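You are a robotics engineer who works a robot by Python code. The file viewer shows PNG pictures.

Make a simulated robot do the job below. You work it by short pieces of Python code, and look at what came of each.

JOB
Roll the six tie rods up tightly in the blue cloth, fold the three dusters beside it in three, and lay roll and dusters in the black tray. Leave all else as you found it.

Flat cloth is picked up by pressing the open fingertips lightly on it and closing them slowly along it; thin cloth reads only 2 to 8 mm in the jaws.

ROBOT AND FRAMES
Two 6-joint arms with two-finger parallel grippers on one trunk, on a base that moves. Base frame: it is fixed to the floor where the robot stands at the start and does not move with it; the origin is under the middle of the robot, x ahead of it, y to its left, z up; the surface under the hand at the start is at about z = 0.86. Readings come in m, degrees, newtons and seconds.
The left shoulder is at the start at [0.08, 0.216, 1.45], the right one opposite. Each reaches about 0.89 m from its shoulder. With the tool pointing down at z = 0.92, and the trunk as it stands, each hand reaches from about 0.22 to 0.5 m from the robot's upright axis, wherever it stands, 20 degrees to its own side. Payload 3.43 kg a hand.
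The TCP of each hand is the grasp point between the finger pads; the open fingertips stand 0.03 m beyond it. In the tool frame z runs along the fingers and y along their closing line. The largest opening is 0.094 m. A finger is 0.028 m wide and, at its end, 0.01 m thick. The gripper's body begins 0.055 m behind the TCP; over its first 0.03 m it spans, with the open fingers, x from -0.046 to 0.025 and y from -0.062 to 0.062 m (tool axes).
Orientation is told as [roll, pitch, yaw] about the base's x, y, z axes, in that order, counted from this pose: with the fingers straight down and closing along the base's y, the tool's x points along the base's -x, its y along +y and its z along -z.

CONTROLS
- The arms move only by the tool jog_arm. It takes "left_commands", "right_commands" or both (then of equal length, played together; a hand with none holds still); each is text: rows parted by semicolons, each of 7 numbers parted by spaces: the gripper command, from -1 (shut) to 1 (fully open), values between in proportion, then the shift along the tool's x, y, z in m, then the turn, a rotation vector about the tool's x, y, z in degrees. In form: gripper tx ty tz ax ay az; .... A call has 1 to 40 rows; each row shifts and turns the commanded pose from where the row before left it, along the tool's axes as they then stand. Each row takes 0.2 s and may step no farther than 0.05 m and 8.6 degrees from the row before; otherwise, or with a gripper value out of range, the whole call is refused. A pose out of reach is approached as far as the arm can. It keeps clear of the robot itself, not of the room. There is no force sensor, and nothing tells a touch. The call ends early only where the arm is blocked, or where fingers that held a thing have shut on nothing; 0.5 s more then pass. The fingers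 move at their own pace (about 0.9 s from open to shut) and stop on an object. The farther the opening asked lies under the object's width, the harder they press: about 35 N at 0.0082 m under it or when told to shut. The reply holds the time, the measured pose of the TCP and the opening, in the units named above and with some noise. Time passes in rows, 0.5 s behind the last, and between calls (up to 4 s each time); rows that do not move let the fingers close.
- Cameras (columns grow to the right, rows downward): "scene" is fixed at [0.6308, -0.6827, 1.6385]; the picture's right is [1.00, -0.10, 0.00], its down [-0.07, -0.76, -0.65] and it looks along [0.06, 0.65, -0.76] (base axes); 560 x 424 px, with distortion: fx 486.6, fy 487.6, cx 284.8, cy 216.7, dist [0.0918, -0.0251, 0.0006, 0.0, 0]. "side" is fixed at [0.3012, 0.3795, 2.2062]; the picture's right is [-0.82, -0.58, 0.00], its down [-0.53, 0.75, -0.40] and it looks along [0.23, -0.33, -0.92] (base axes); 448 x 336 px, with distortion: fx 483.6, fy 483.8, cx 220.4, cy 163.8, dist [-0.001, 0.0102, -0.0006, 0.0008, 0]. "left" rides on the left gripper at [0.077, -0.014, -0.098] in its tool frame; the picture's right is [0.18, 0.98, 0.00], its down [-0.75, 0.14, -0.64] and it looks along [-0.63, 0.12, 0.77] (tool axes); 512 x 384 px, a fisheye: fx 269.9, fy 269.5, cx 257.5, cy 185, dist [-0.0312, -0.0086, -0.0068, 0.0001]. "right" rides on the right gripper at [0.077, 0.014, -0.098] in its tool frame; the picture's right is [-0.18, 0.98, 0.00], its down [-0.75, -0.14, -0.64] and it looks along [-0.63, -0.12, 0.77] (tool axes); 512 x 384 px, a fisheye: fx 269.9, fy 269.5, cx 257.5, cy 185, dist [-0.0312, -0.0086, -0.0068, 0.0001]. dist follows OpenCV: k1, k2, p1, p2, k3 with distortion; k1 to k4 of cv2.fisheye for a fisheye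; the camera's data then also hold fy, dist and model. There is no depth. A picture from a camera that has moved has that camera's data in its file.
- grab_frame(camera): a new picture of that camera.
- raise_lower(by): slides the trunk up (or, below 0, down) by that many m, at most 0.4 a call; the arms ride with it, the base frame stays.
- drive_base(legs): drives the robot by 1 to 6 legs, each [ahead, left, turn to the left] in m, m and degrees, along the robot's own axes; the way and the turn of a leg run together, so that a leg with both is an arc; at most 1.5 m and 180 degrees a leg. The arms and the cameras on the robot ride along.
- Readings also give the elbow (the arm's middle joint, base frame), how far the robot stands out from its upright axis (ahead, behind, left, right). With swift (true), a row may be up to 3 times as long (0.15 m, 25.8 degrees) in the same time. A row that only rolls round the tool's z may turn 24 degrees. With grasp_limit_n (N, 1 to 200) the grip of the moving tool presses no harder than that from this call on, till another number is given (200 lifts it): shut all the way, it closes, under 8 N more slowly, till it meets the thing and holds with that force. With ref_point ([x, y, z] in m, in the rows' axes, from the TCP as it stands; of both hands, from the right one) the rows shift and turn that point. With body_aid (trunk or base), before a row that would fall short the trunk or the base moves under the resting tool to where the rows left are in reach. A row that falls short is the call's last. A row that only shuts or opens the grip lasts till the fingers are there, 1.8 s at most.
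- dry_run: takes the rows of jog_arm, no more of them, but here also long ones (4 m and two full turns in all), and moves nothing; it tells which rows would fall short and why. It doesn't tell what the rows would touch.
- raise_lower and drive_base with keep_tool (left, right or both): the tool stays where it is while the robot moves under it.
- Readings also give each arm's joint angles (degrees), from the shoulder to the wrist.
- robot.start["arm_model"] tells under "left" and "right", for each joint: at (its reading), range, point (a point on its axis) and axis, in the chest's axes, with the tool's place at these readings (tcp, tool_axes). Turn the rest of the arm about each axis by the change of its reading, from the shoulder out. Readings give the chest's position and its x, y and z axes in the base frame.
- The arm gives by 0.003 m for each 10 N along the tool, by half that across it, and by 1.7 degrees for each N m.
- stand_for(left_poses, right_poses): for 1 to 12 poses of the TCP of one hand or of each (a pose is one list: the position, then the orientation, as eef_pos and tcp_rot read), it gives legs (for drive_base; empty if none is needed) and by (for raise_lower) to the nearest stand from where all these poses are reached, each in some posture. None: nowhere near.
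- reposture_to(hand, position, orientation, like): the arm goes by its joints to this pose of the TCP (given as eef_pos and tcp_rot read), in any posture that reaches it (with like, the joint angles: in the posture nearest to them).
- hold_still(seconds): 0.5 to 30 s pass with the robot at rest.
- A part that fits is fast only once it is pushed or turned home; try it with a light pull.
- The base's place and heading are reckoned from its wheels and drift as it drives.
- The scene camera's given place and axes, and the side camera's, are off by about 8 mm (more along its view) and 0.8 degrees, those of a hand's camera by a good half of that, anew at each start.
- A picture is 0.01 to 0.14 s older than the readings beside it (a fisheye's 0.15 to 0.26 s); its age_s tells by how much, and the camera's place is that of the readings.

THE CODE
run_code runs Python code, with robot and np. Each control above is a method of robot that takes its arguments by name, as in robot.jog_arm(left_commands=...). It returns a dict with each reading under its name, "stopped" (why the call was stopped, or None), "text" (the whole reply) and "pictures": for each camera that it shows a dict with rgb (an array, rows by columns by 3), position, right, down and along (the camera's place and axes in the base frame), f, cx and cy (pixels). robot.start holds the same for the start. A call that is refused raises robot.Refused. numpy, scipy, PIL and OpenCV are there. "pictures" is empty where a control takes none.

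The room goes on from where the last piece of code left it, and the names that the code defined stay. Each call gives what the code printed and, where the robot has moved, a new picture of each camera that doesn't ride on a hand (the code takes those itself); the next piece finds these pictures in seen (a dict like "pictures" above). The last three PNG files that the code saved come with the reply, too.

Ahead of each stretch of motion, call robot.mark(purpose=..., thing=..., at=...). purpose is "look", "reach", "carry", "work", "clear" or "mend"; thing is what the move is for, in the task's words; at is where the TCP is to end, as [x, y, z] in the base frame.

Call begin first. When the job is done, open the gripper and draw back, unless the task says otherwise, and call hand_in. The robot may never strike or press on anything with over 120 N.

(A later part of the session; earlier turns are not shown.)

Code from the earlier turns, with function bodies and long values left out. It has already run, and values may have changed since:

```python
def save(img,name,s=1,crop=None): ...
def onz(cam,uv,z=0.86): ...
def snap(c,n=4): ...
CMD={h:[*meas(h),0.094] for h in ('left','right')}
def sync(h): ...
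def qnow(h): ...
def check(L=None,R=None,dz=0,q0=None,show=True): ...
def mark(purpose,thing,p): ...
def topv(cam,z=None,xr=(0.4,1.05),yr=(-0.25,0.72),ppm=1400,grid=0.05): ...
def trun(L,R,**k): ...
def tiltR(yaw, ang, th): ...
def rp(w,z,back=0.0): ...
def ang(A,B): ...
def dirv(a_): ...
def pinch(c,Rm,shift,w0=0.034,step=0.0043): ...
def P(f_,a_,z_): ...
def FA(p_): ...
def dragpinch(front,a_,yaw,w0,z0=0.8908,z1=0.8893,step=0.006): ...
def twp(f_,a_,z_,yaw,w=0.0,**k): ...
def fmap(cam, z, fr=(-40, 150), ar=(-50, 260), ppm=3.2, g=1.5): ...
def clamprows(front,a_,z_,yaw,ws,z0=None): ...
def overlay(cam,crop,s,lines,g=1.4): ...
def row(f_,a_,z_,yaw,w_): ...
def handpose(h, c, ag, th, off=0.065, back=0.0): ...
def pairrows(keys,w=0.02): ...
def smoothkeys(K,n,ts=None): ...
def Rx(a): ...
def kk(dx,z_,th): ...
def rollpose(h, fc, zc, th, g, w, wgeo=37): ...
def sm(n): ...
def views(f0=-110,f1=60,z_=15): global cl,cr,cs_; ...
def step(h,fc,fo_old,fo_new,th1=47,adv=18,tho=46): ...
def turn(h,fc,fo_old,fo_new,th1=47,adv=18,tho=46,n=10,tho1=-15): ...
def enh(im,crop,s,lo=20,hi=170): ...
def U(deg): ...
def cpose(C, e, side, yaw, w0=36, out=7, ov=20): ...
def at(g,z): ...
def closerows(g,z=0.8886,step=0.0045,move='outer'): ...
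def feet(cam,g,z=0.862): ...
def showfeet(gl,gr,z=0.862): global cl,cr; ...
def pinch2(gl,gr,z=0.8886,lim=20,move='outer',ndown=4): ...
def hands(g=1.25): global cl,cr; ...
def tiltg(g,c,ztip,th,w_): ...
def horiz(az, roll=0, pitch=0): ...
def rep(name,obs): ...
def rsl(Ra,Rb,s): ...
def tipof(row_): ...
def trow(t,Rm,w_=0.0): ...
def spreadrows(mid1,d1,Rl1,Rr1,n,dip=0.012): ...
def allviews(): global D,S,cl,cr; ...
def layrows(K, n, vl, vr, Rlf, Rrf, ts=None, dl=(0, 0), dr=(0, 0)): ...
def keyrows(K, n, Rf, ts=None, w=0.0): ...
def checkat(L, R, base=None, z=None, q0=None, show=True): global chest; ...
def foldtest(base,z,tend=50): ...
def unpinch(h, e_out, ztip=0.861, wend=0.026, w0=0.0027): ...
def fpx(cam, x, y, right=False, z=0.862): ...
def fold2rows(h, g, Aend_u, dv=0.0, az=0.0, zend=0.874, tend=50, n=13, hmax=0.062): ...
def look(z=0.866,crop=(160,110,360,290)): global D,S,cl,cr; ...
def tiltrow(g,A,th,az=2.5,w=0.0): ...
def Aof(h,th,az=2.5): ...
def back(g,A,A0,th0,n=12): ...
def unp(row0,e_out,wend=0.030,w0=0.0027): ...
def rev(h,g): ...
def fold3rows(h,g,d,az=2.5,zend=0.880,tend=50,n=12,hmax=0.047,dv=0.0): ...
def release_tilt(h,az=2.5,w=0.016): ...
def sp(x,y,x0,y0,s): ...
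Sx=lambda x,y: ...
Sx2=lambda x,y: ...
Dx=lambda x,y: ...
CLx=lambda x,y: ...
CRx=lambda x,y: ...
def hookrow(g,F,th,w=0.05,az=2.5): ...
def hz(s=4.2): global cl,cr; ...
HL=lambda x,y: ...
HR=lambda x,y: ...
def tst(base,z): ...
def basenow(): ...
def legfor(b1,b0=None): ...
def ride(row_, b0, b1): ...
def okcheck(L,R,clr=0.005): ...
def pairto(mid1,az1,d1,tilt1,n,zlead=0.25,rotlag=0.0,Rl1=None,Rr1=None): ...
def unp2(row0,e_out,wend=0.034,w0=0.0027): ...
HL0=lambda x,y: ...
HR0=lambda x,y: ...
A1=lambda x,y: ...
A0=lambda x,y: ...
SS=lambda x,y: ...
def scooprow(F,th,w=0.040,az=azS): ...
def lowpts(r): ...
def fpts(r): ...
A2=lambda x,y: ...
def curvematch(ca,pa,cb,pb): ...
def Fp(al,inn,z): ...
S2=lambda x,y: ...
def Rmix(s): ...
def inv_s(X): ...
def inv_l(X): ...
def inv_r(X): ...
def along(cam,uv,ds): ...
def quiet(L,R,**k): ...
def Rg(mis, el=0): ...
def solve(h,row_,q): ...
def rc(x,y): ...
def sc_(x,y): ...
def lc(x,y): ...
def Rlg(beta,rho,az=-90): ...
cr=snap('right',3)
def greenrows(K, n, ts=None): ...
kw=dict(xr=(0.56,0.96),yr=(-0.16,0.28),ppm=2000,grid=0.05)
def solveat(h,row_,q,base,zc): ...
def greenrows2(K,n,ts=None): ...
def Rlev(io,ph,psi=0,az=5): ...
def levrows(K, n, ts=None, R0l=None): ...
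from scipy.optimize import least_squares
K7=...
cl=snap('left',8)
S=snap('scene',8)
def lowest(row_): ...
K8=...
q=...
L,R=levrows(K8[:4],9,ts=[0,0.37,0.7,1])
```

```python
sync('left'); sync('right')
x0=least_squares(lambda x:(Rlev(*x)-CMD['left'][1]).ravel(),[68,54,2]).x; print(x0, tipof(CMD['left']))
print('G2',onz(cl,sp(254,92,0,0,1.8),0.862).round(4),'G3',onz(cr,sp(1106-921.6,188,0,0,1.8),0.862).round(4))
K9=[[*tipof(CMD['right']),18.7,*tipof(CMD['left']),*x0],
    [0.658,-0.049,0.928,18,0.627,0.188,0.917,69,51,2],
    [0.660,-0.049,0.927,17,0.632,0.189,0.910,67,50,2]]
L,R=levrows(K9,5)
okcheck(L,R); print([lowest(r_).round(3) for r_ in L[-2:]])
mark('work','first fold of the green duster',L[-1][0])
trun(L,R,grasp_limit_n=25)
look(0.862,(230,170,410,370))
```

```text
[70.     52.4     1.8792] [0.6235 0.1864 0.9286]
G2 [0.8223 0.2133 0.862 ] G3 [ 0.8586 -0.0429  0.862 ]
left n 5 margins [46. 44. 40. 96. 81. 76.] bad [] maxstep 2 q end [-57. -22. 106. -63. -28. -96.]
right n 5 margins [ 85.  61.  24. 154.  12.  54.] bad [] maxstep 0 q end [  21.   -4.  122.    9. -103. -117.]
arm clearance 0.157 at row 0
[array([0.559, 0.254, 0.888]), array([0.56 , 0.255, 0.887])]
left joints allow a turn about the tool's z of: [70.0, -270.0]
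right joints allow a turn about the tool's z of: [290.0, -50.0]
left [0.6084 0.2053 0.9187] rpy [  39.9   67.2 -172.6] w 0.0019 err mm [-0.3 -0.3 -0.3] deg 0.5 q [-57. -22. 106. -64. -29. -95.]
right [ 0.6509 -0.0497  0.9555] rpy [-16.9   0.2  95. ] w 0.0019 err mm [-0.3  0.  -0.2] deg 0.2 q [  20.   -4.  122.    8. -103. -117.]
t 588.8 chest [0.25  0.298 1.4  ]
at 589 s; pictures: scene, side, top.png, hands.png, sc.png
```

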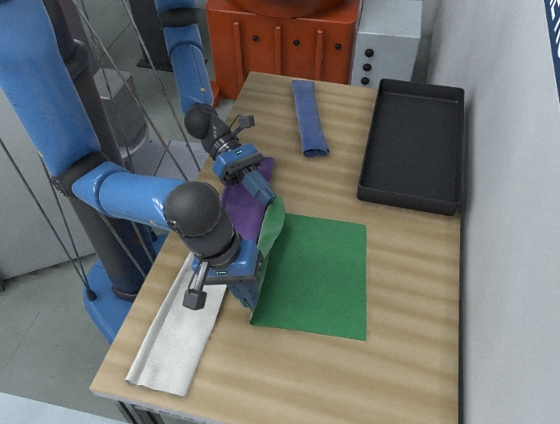

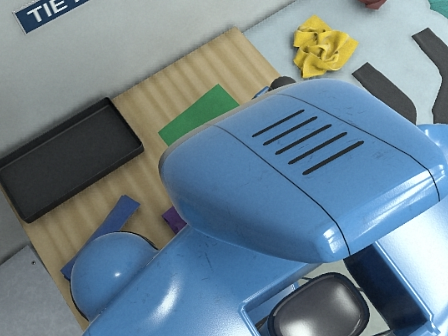

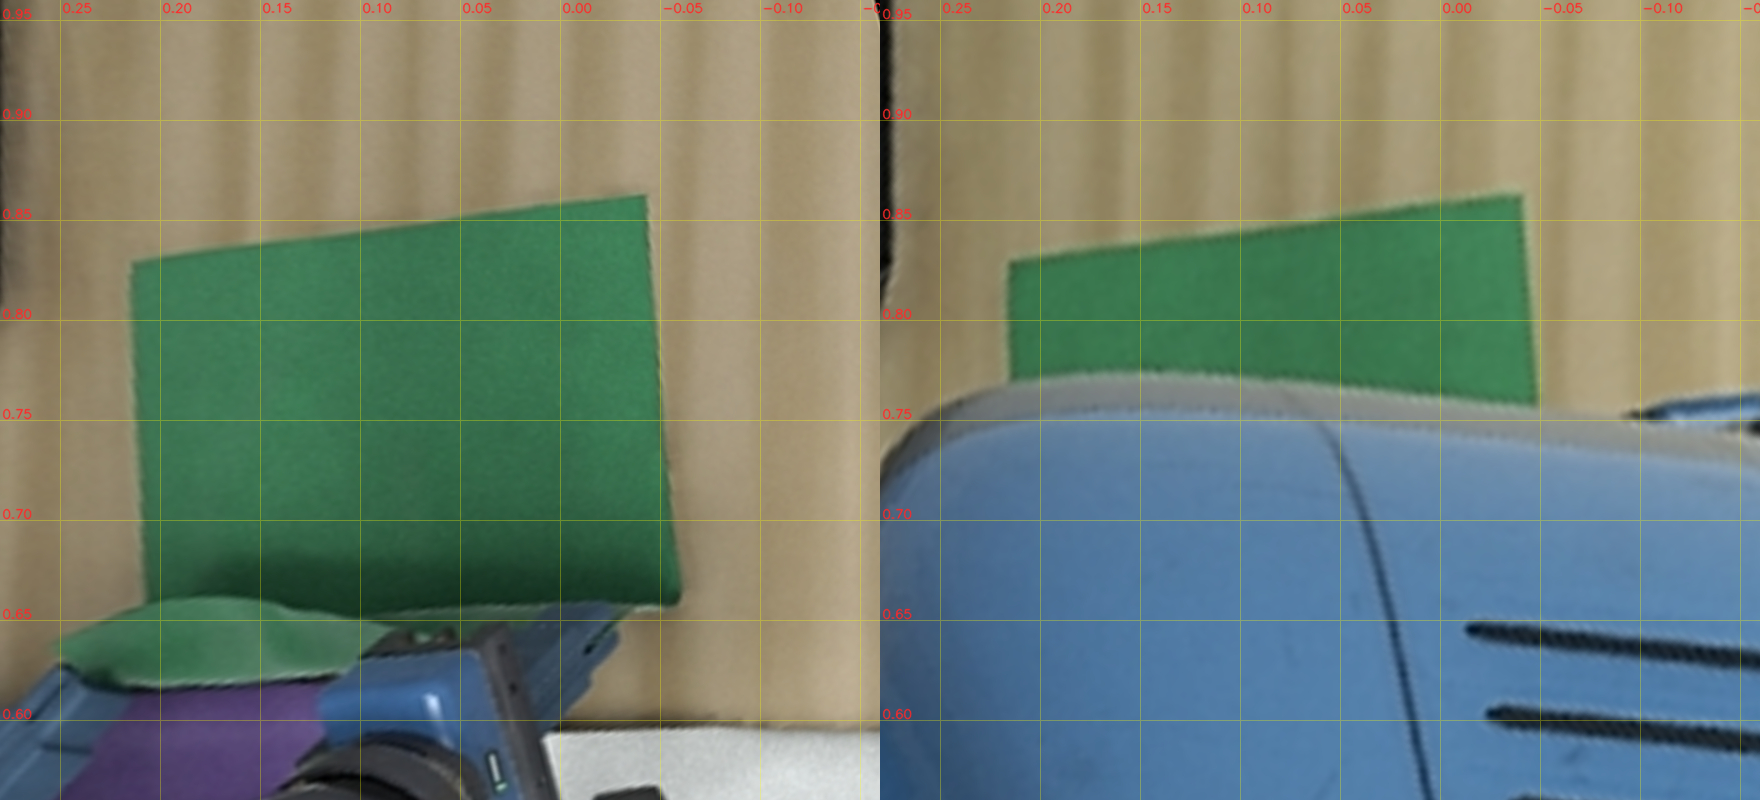

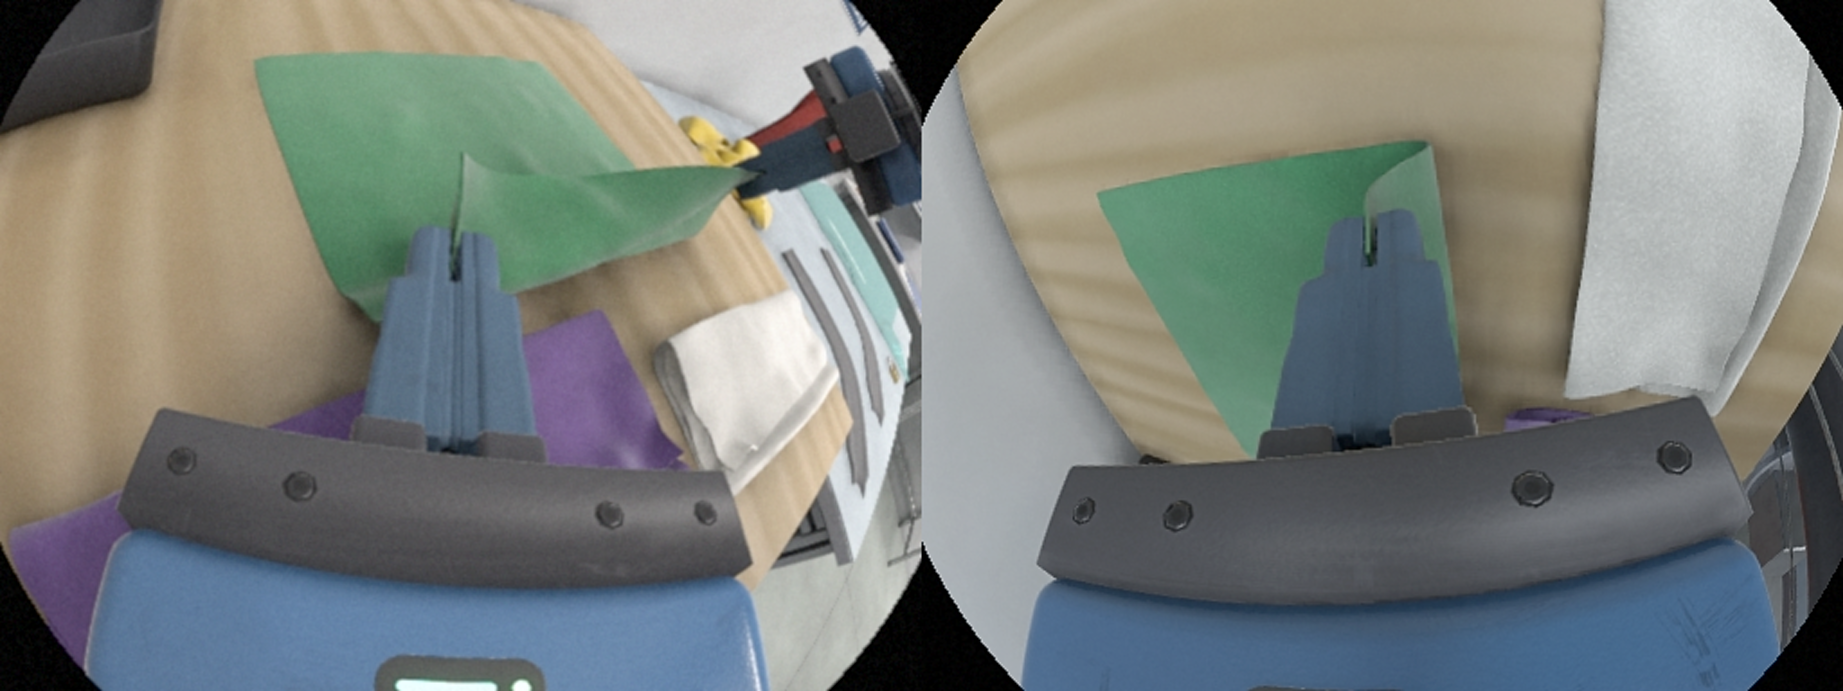

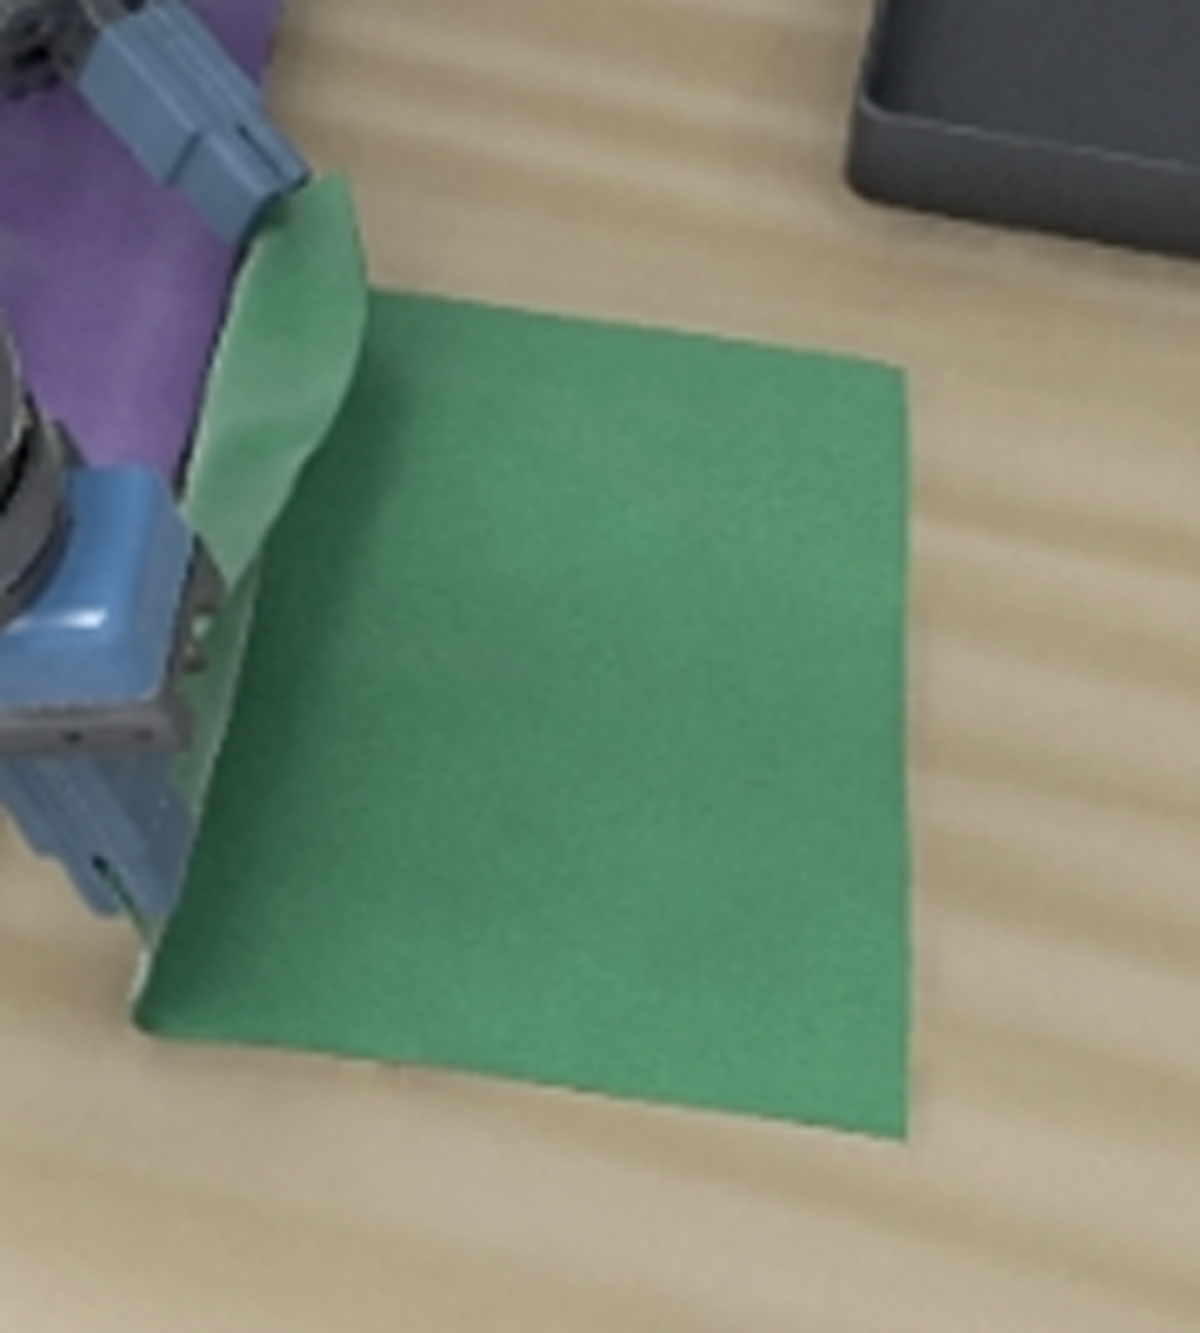

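```python
cl=snap('left',8)
save(enh(cl['rgb'],(160,110,330,200),9,10,170),'b.png')
for x,y in [(254,62),(300,200),(338,287),(350,298),(365,312),(378,323)]:
    print((x,y),[onz(cl,sp(x,y,0,0,1.8),z_).round(4) for z_ in (0.862,0.87,0.88)])
print(cl['position'])
```

```text
(254, 62) [array([0.8208, 0.2141, 0.862 ]), array([0.8079, 0.217 , 0.87  ]), array([0.7918, 0.2206, 0.88  ])]
(300, 200) [array([0.7044, 0.2102, 0.862 ]), array([0.6974, 0.2133, 0.87  ]), array([0.6888, 0.2171, 0.88  ])]
(338, 287) [array([0.6577, 0.2068, 0.862 ]), array([0.6531, 0.21  , 0.87  ]), array([0.6475, 0.2141, 0.88  ])]
(350, 298) [array([0.6519, 0.2036, 0.862 ]), array([0.6476, 0.2071, 0.87  ]), array([0.6423, 0.2113, 0.88  ])]
(365, 312) [array([0.6447, 0.1998, 0.862 ]), array([0.6408, 0.2035, 0.87  ]), array([0.636, 0.208, 0.88 ])]
(378, 323) [array([0.639 , 0.1964, 0.862 ]), array([0.6354, 0.2002, 0.87  ]), array([0.6309, 0.205 , 0.88  ])]
[0.5689 0.2706 1.0184]
at 589 s; pictures: b.png
```

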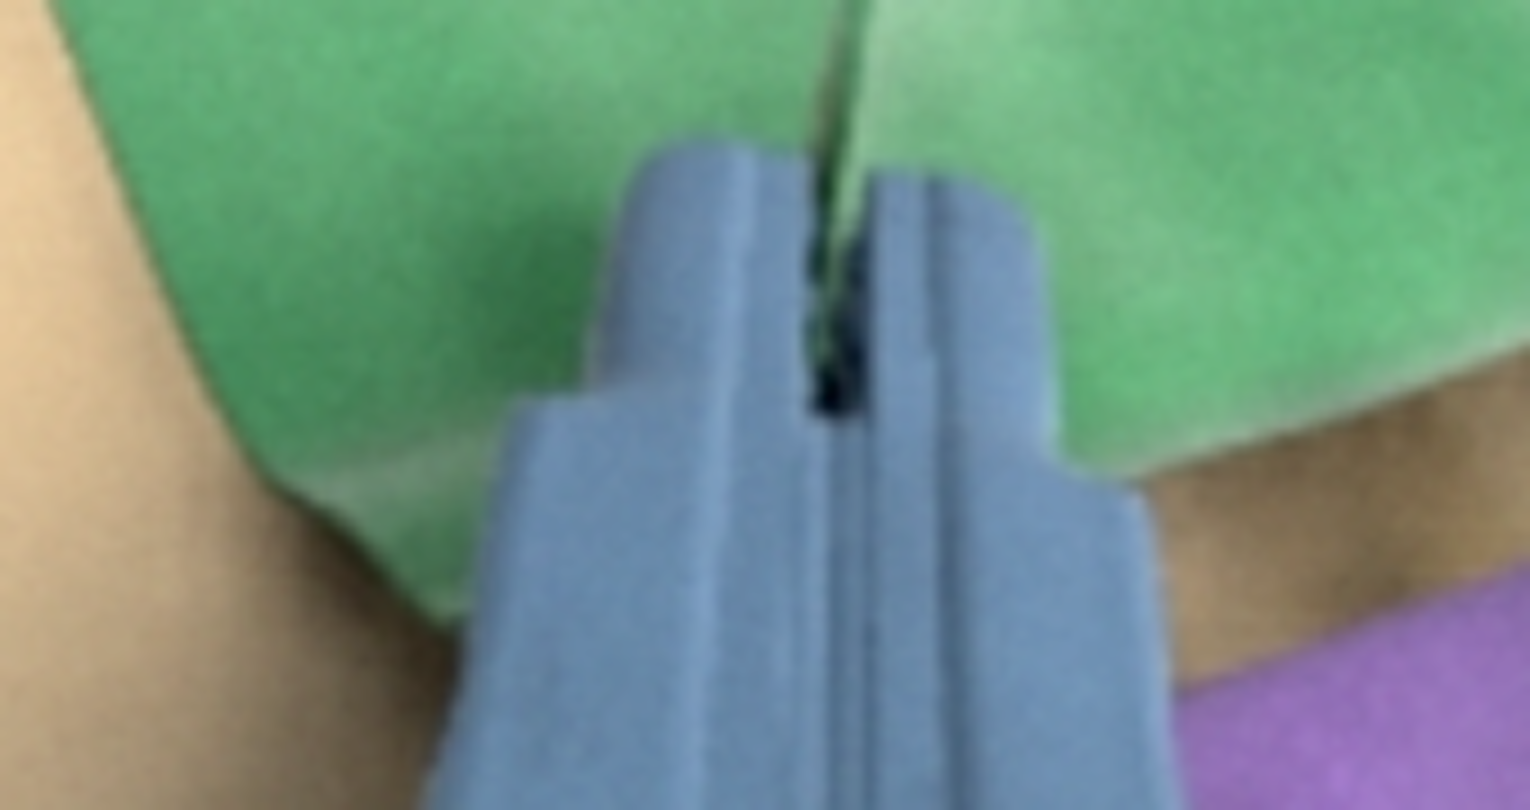

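```python
K10=[K9[-1],
    [0.661,-0.049,0.926,17,0.632,0.191,0.896,44,46,2],
    [0.662,-0.048,0.923,16,0.632,0.193,0.882,20,42,0]]
L,R=levrows(K10,8)
okcheck(L,R); print([lowest(r_).round(3) for r_ in L]); print([round(float(np.linalg.norm(tipof(a)-tipof(b))),3) for a,b in zip(L,R)])
mark('work','first fold of the green duster',L[-1][0])
trun(L,R,grasp_limit_n=25)
look(0.862,(230,170,410,370))
cl=snap('left',8)
save(enh(cl['rgb'],(150,50,330,200),8,10,170),'b.png')
```

```text
left n 8 margins [ 52.  44.  35. 112.  61.  12.] bad [] maxstep 18 q end [ -29.  -15.  110.   33.  -54. -160.]
right n 8 margins [ 86.  62.  25. 155.  12.  55.] bad [] maxstep 0 q end [  20.   -4.  121.    8. -103. -117.]
arm clearance 0.169 at row 0
[array([0.56 , 0.255, 0.888]), array([0.559, 0.257, 0.891]), array([0.559, 0.258, 0.893]), array([0.589, 0.29 , 0.892]), array([0.59 , 0.291, 0.89 ]), array([0.592, 0.293, 0.887]), array([0.594, 0.294, 0.885]), array([0.596, 0.295, 0.884])]
[0.241, 0.242, 0.243, 0.244, 0.245, 0.245, 0.246, 0.246]
left joints allow a turn about the tool's z of: [10.0, -330.0]
right joints allow a turn about the tool's z of: [280.0, -50.0]
left [0.6232 0.2148 0.9009] rpy [  47.8   19.9 -174.8] w 0.0019 err mm [-0.   0.2  0. ] deg 0.3 q [ -29.  -15.  110.   32.  -54. -159.]
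right [ 0.6534 -0.048   0.951 ] rpy [-16.3   0.2  95.1] w 0.0019 err mm [-0.3  0.7 -0.8] deg 0.4 q [  20.   -4.  121.    8. -103. -117.]
t 590.9 chest [0.251 0.297 1.4  ]
at 591 s; pictures: scene, side, hands.png, sc.png, b.png
```

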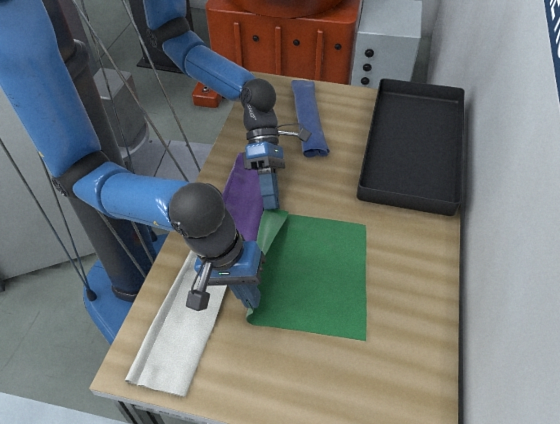

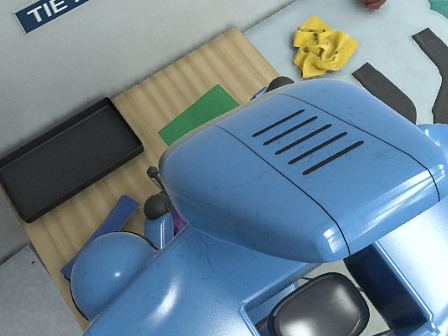

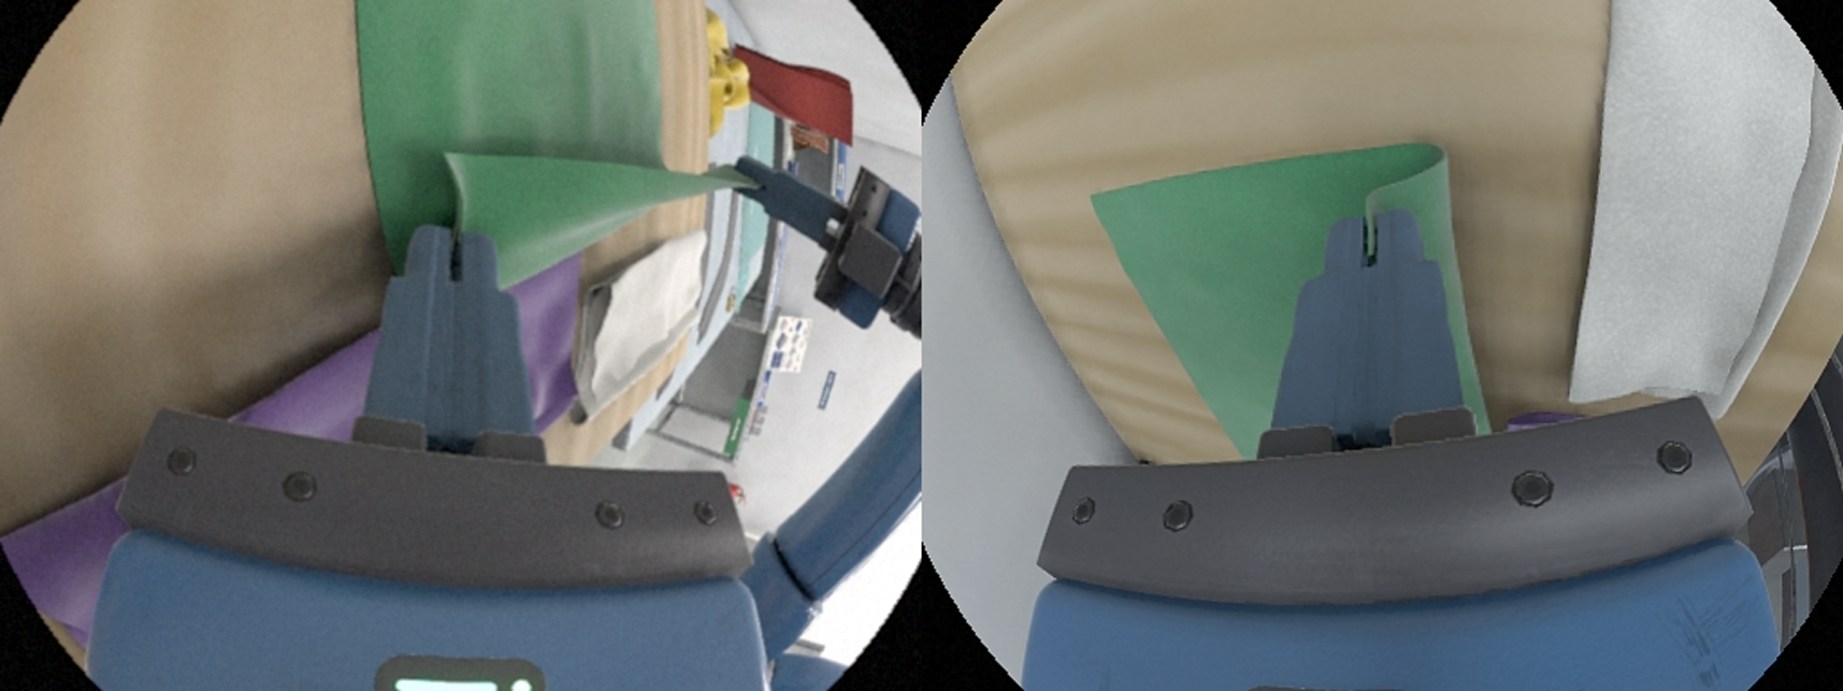

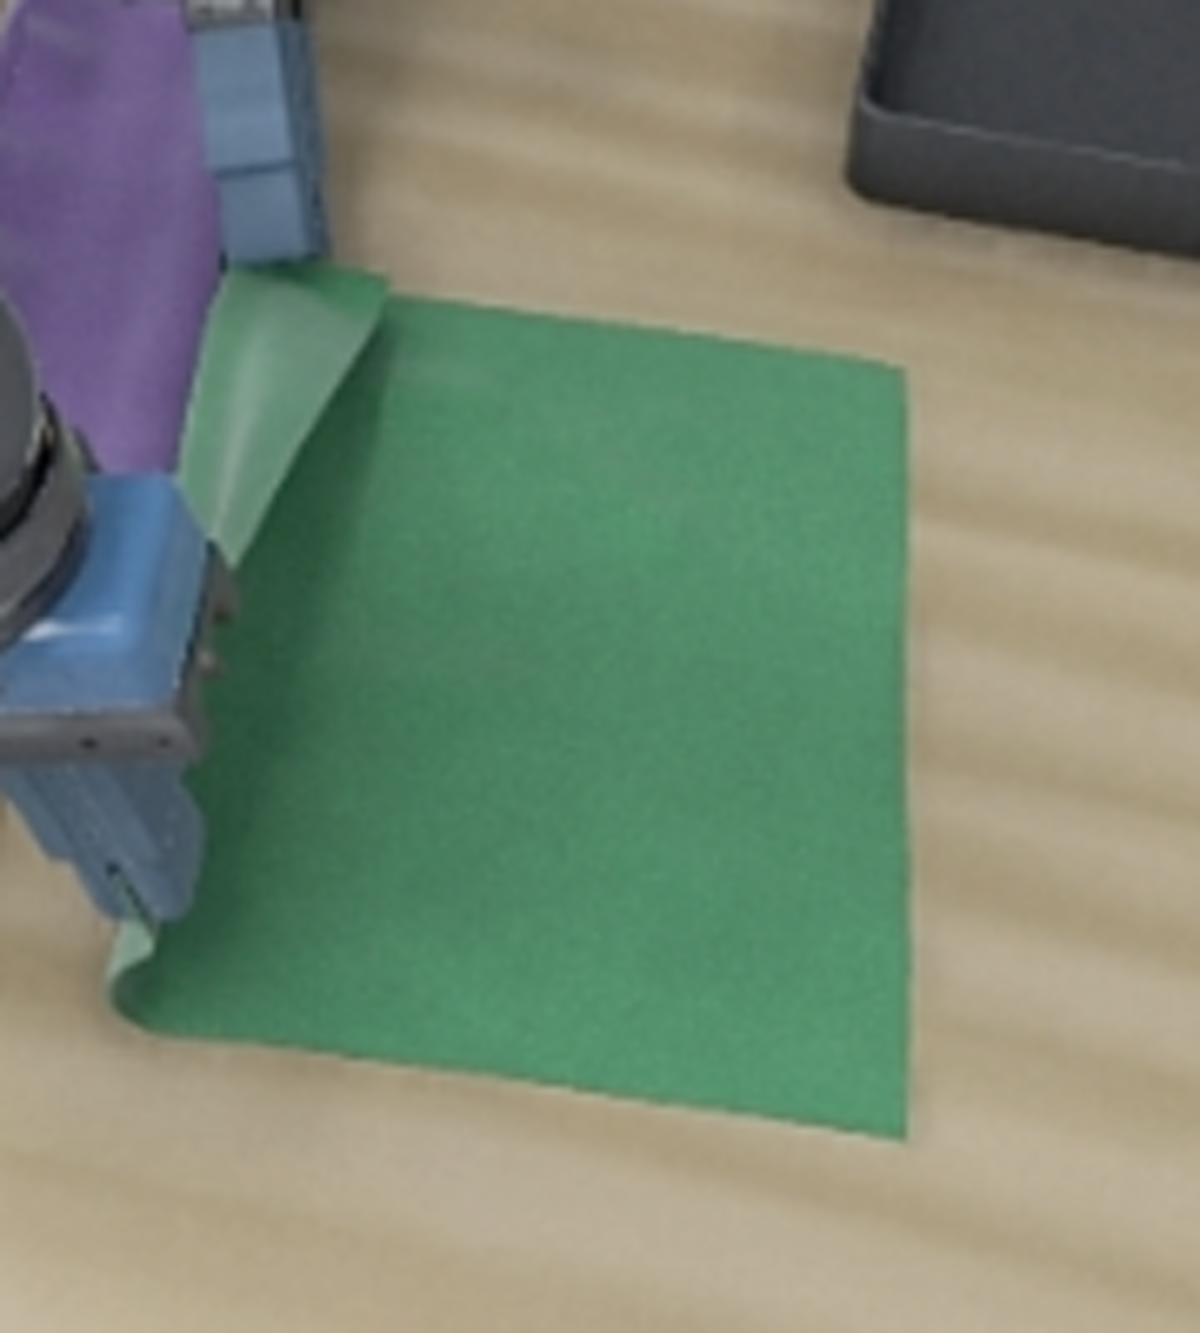

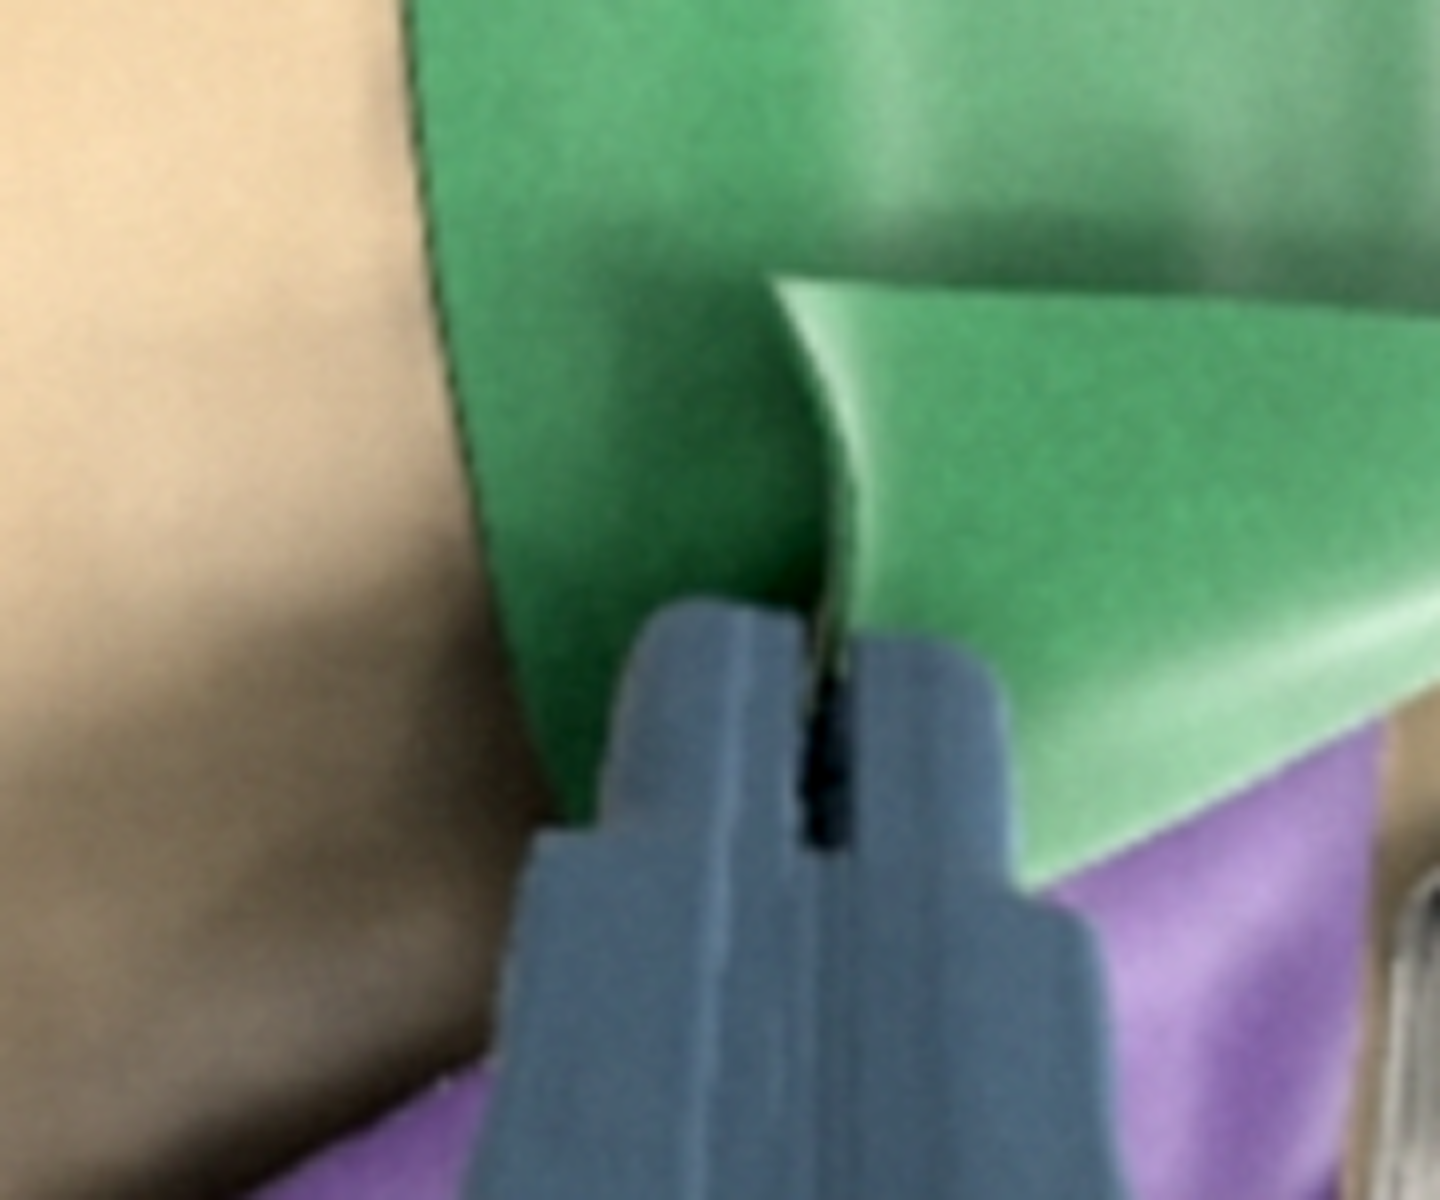

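```python
def vl_(ur,vr,zr,ul,zl,d=0.2435): return vr+np.sqrt(d*d-(ur-ul)**2-(zr-zl)**2)
KK=[(0.685,-0.045,0.920,10,0.648,0.882,20),(0.708,-0.043,0.908,2,0.664,0.882,19),(0.729,-0.041,0.888,-6,0.681,0.880,15),(0.741,-0.039,0.868,-11,0.694,0.876,9)]
K11=[K10[-1]]+[[ur,vr,zr,tr_,ul,vl_(ur,vr,zr,ul,zl),zl,io,42,1] for ur,vr,zr,tr_,ul,zl,io in KK]
print(np.round(K11,3))
L,R=levrows(K11[:3],7)
okcheck(L,R)
mark('work','first fold of the green duster',L[-1][0])
trun(L,R,grasp_limit_n=25)
look(0.862,(230,170,410,370))
cl=snap('left',8)
save(enh(cl['rgb'],(150,50,430,220),6,10,170),'b.png')
```

```text
[[  0.662  -0.048   0.923  16.      0.632   0.193   0.882  20.     42.
    0.   ]
 [  0.685  -0.045   0.92   10.      0.648   0.193   0.882  20.     42.
    1.   ]
 [  0.708  -0.043   0.908   2.      0.664   0.195   0.882  19.     42.
    1.   ]
 [  0.729  -0.041   0.888  -6.      0.681   0.198   0.88   15.     42.
    1.   ]
 [  0.741  -0.039   0.868 -11.      0.694   0.2     0.876   9.     42.
    1.   ]]
left n 7 margins [ 78.  51.  37. 129.  58.  10.] bad [] maxstep 1 q end [ -25.  -11.  107.   35.  -57. -162.]
right n 7 margins [ 88.  64.  27. 157.   3.  56.] bad [] maxstep 3 q end [  13.   10.  104.    1. -112. -112.]
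arm clearance 0.194 at row 6
left joints allow a turn about the tool's z of: [10.0, -330.0]
right joints allow a turn about the tool's z of: [280.0, -60.0]
left [0.655  0.2169 0.9004] rpy [  47.9   19.  -173.5] w 0.0019 err mm [-0.2  0.3 -0.6] deg 0.5 q [ -26.  -11.  107.   34.  -56. -161.]
right [ 0.7069 -0.0426  0.9377] rpy [-2.3  0.2 95.1] w 0.0019 err mm [-0.1  0.5 -0.3] deg 0.4 q [  12.   10.  104.    1. -111. -112.]
t 592.9 chest [0.251 0.297 1.4  ]
at 593 s; pictures: scene, side, hands.png, sc.png, b.png
```

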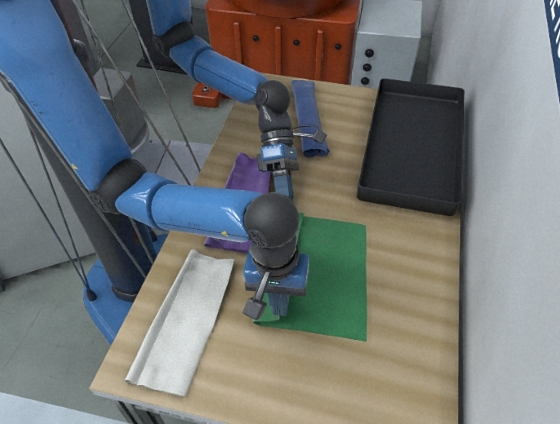

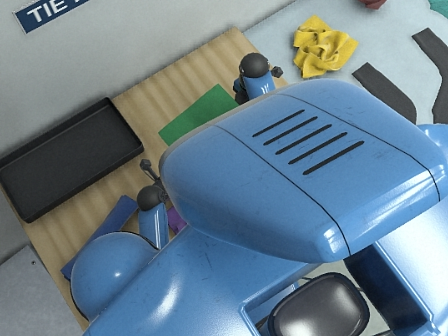

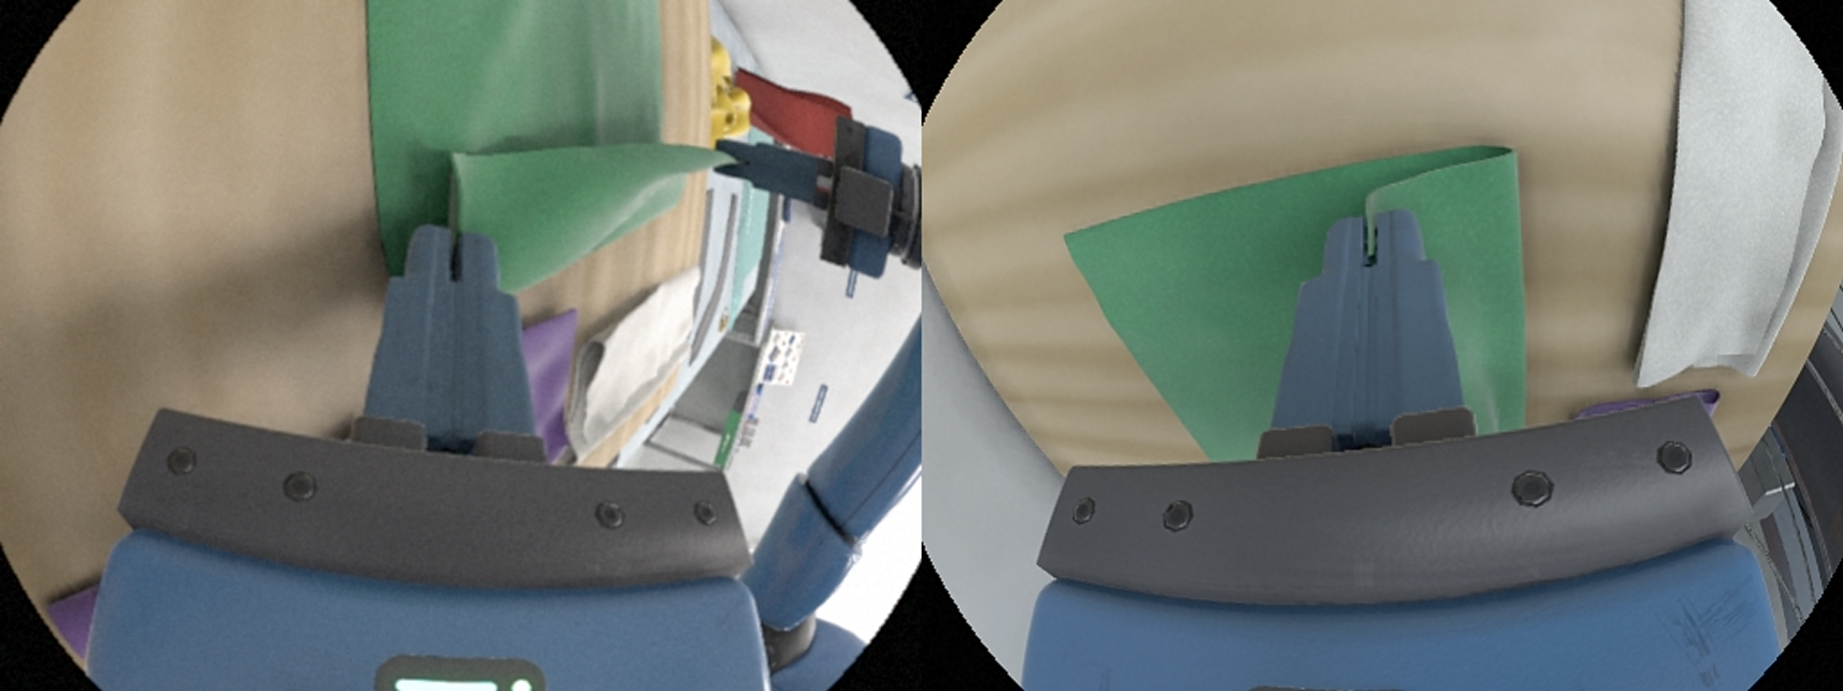

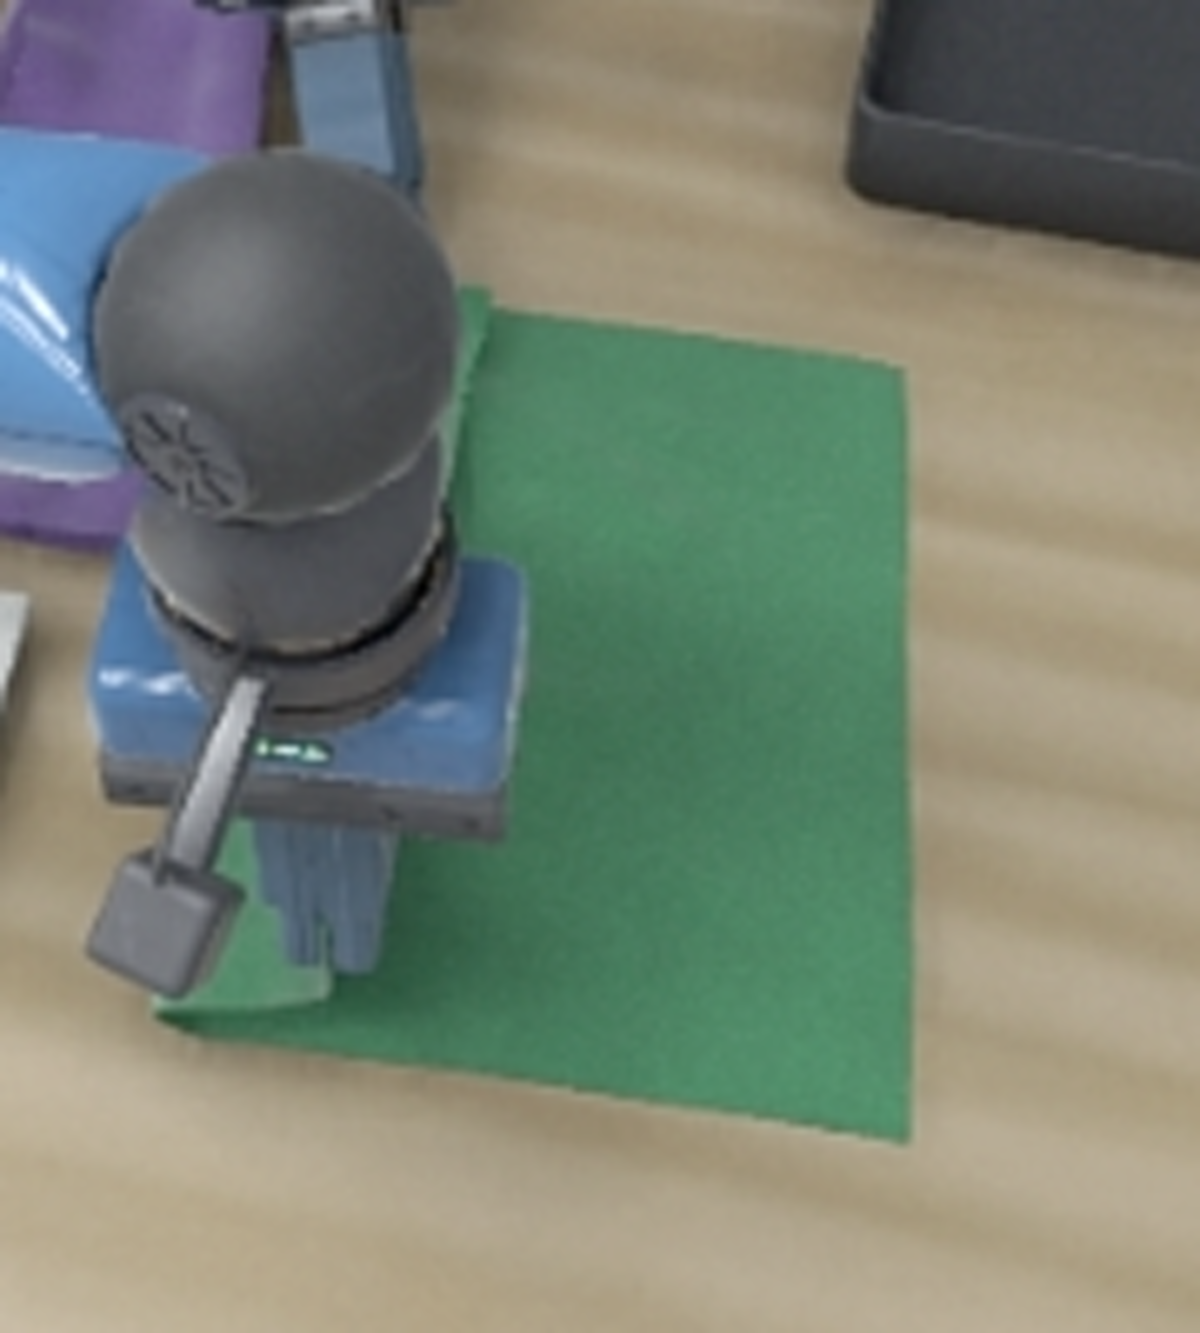

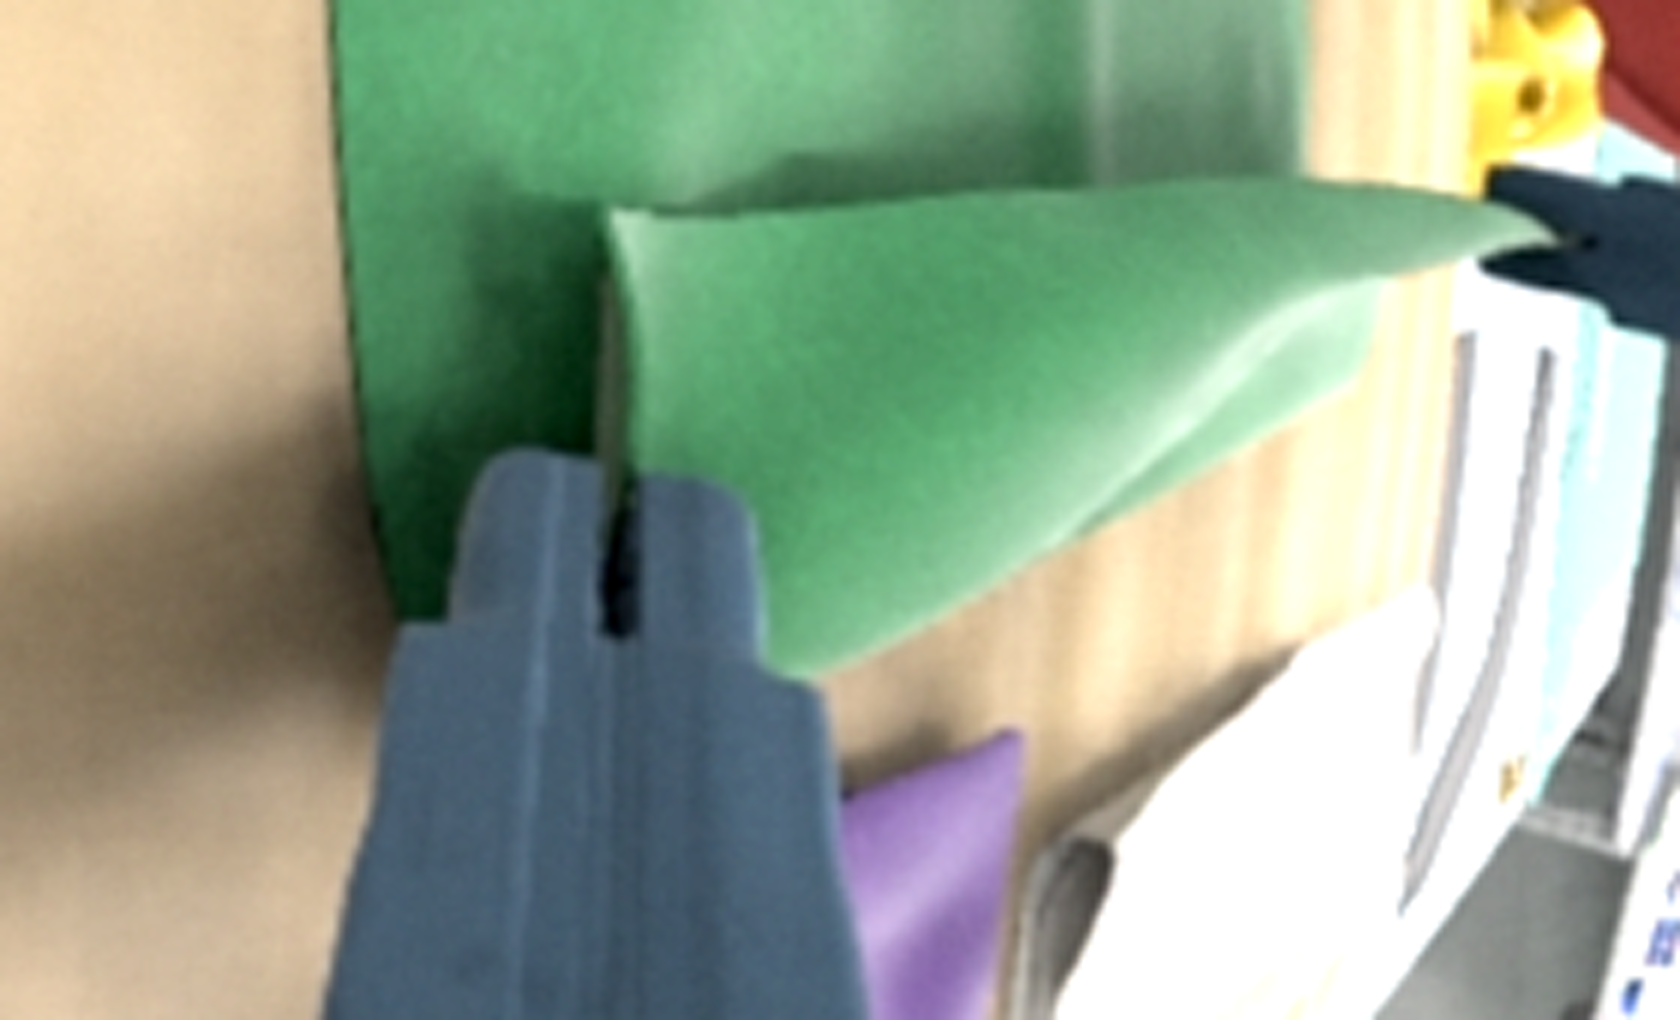

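```python
L,R=levrows(K11[2:],7)
okcheck(L,R)
mark('work','first fold of the green duster',L[-1][0])
trun(L,R,grasp_limit_n=25)
look(0.866,(230,170,410,370))
cl=snap('left',8)
save(enh(cl['rgb'],(150,50,430,220),6,10,170),'b.png')
save(np.hstack([topv(S,z=0.866,**kw),topv(cr,z=0.866,**kw)]),'top.png')
```

```text
left n 7 margins [ 82.  56.  41. 124.  48.  10.] bad [] maxstep 2 q end [ -19.   -4.  100.   40.  -67. -161.]
right n 7 margins [ 95.  78.  47. 160.   2.  60.] bad [] maxstep 4 q end [   9.   21.   79.   -4. -111. -109.]
arm clearance 0.192 at row 2
left joints allow a turn about the tool's z of: [10.0, -330.0]
right joints allow a turn about the tool's z of: [280.0, -60.0]
left [0.6877 0.2224 0.8955] rpy [  47.8    9.1 -173.9] w 0.0019 err mm [-0.8  0.8 -0.3] deg 0.2 q [ -19.   -4.  100.   40.  -67. -160.]
right [ 0.7463 -0.038   0.8975] rpy [10.9  0.1 95.1] w 0.0019 err mm [-0.4  0.5  0.1] deg 0.2 q [   8.   21.   79.   -4. -111. -109.]
t 595.0 chest [0.25  0.298 1.4  ]
at 595 s; pictures: scene, side, sc.png, b.png, top.png
```

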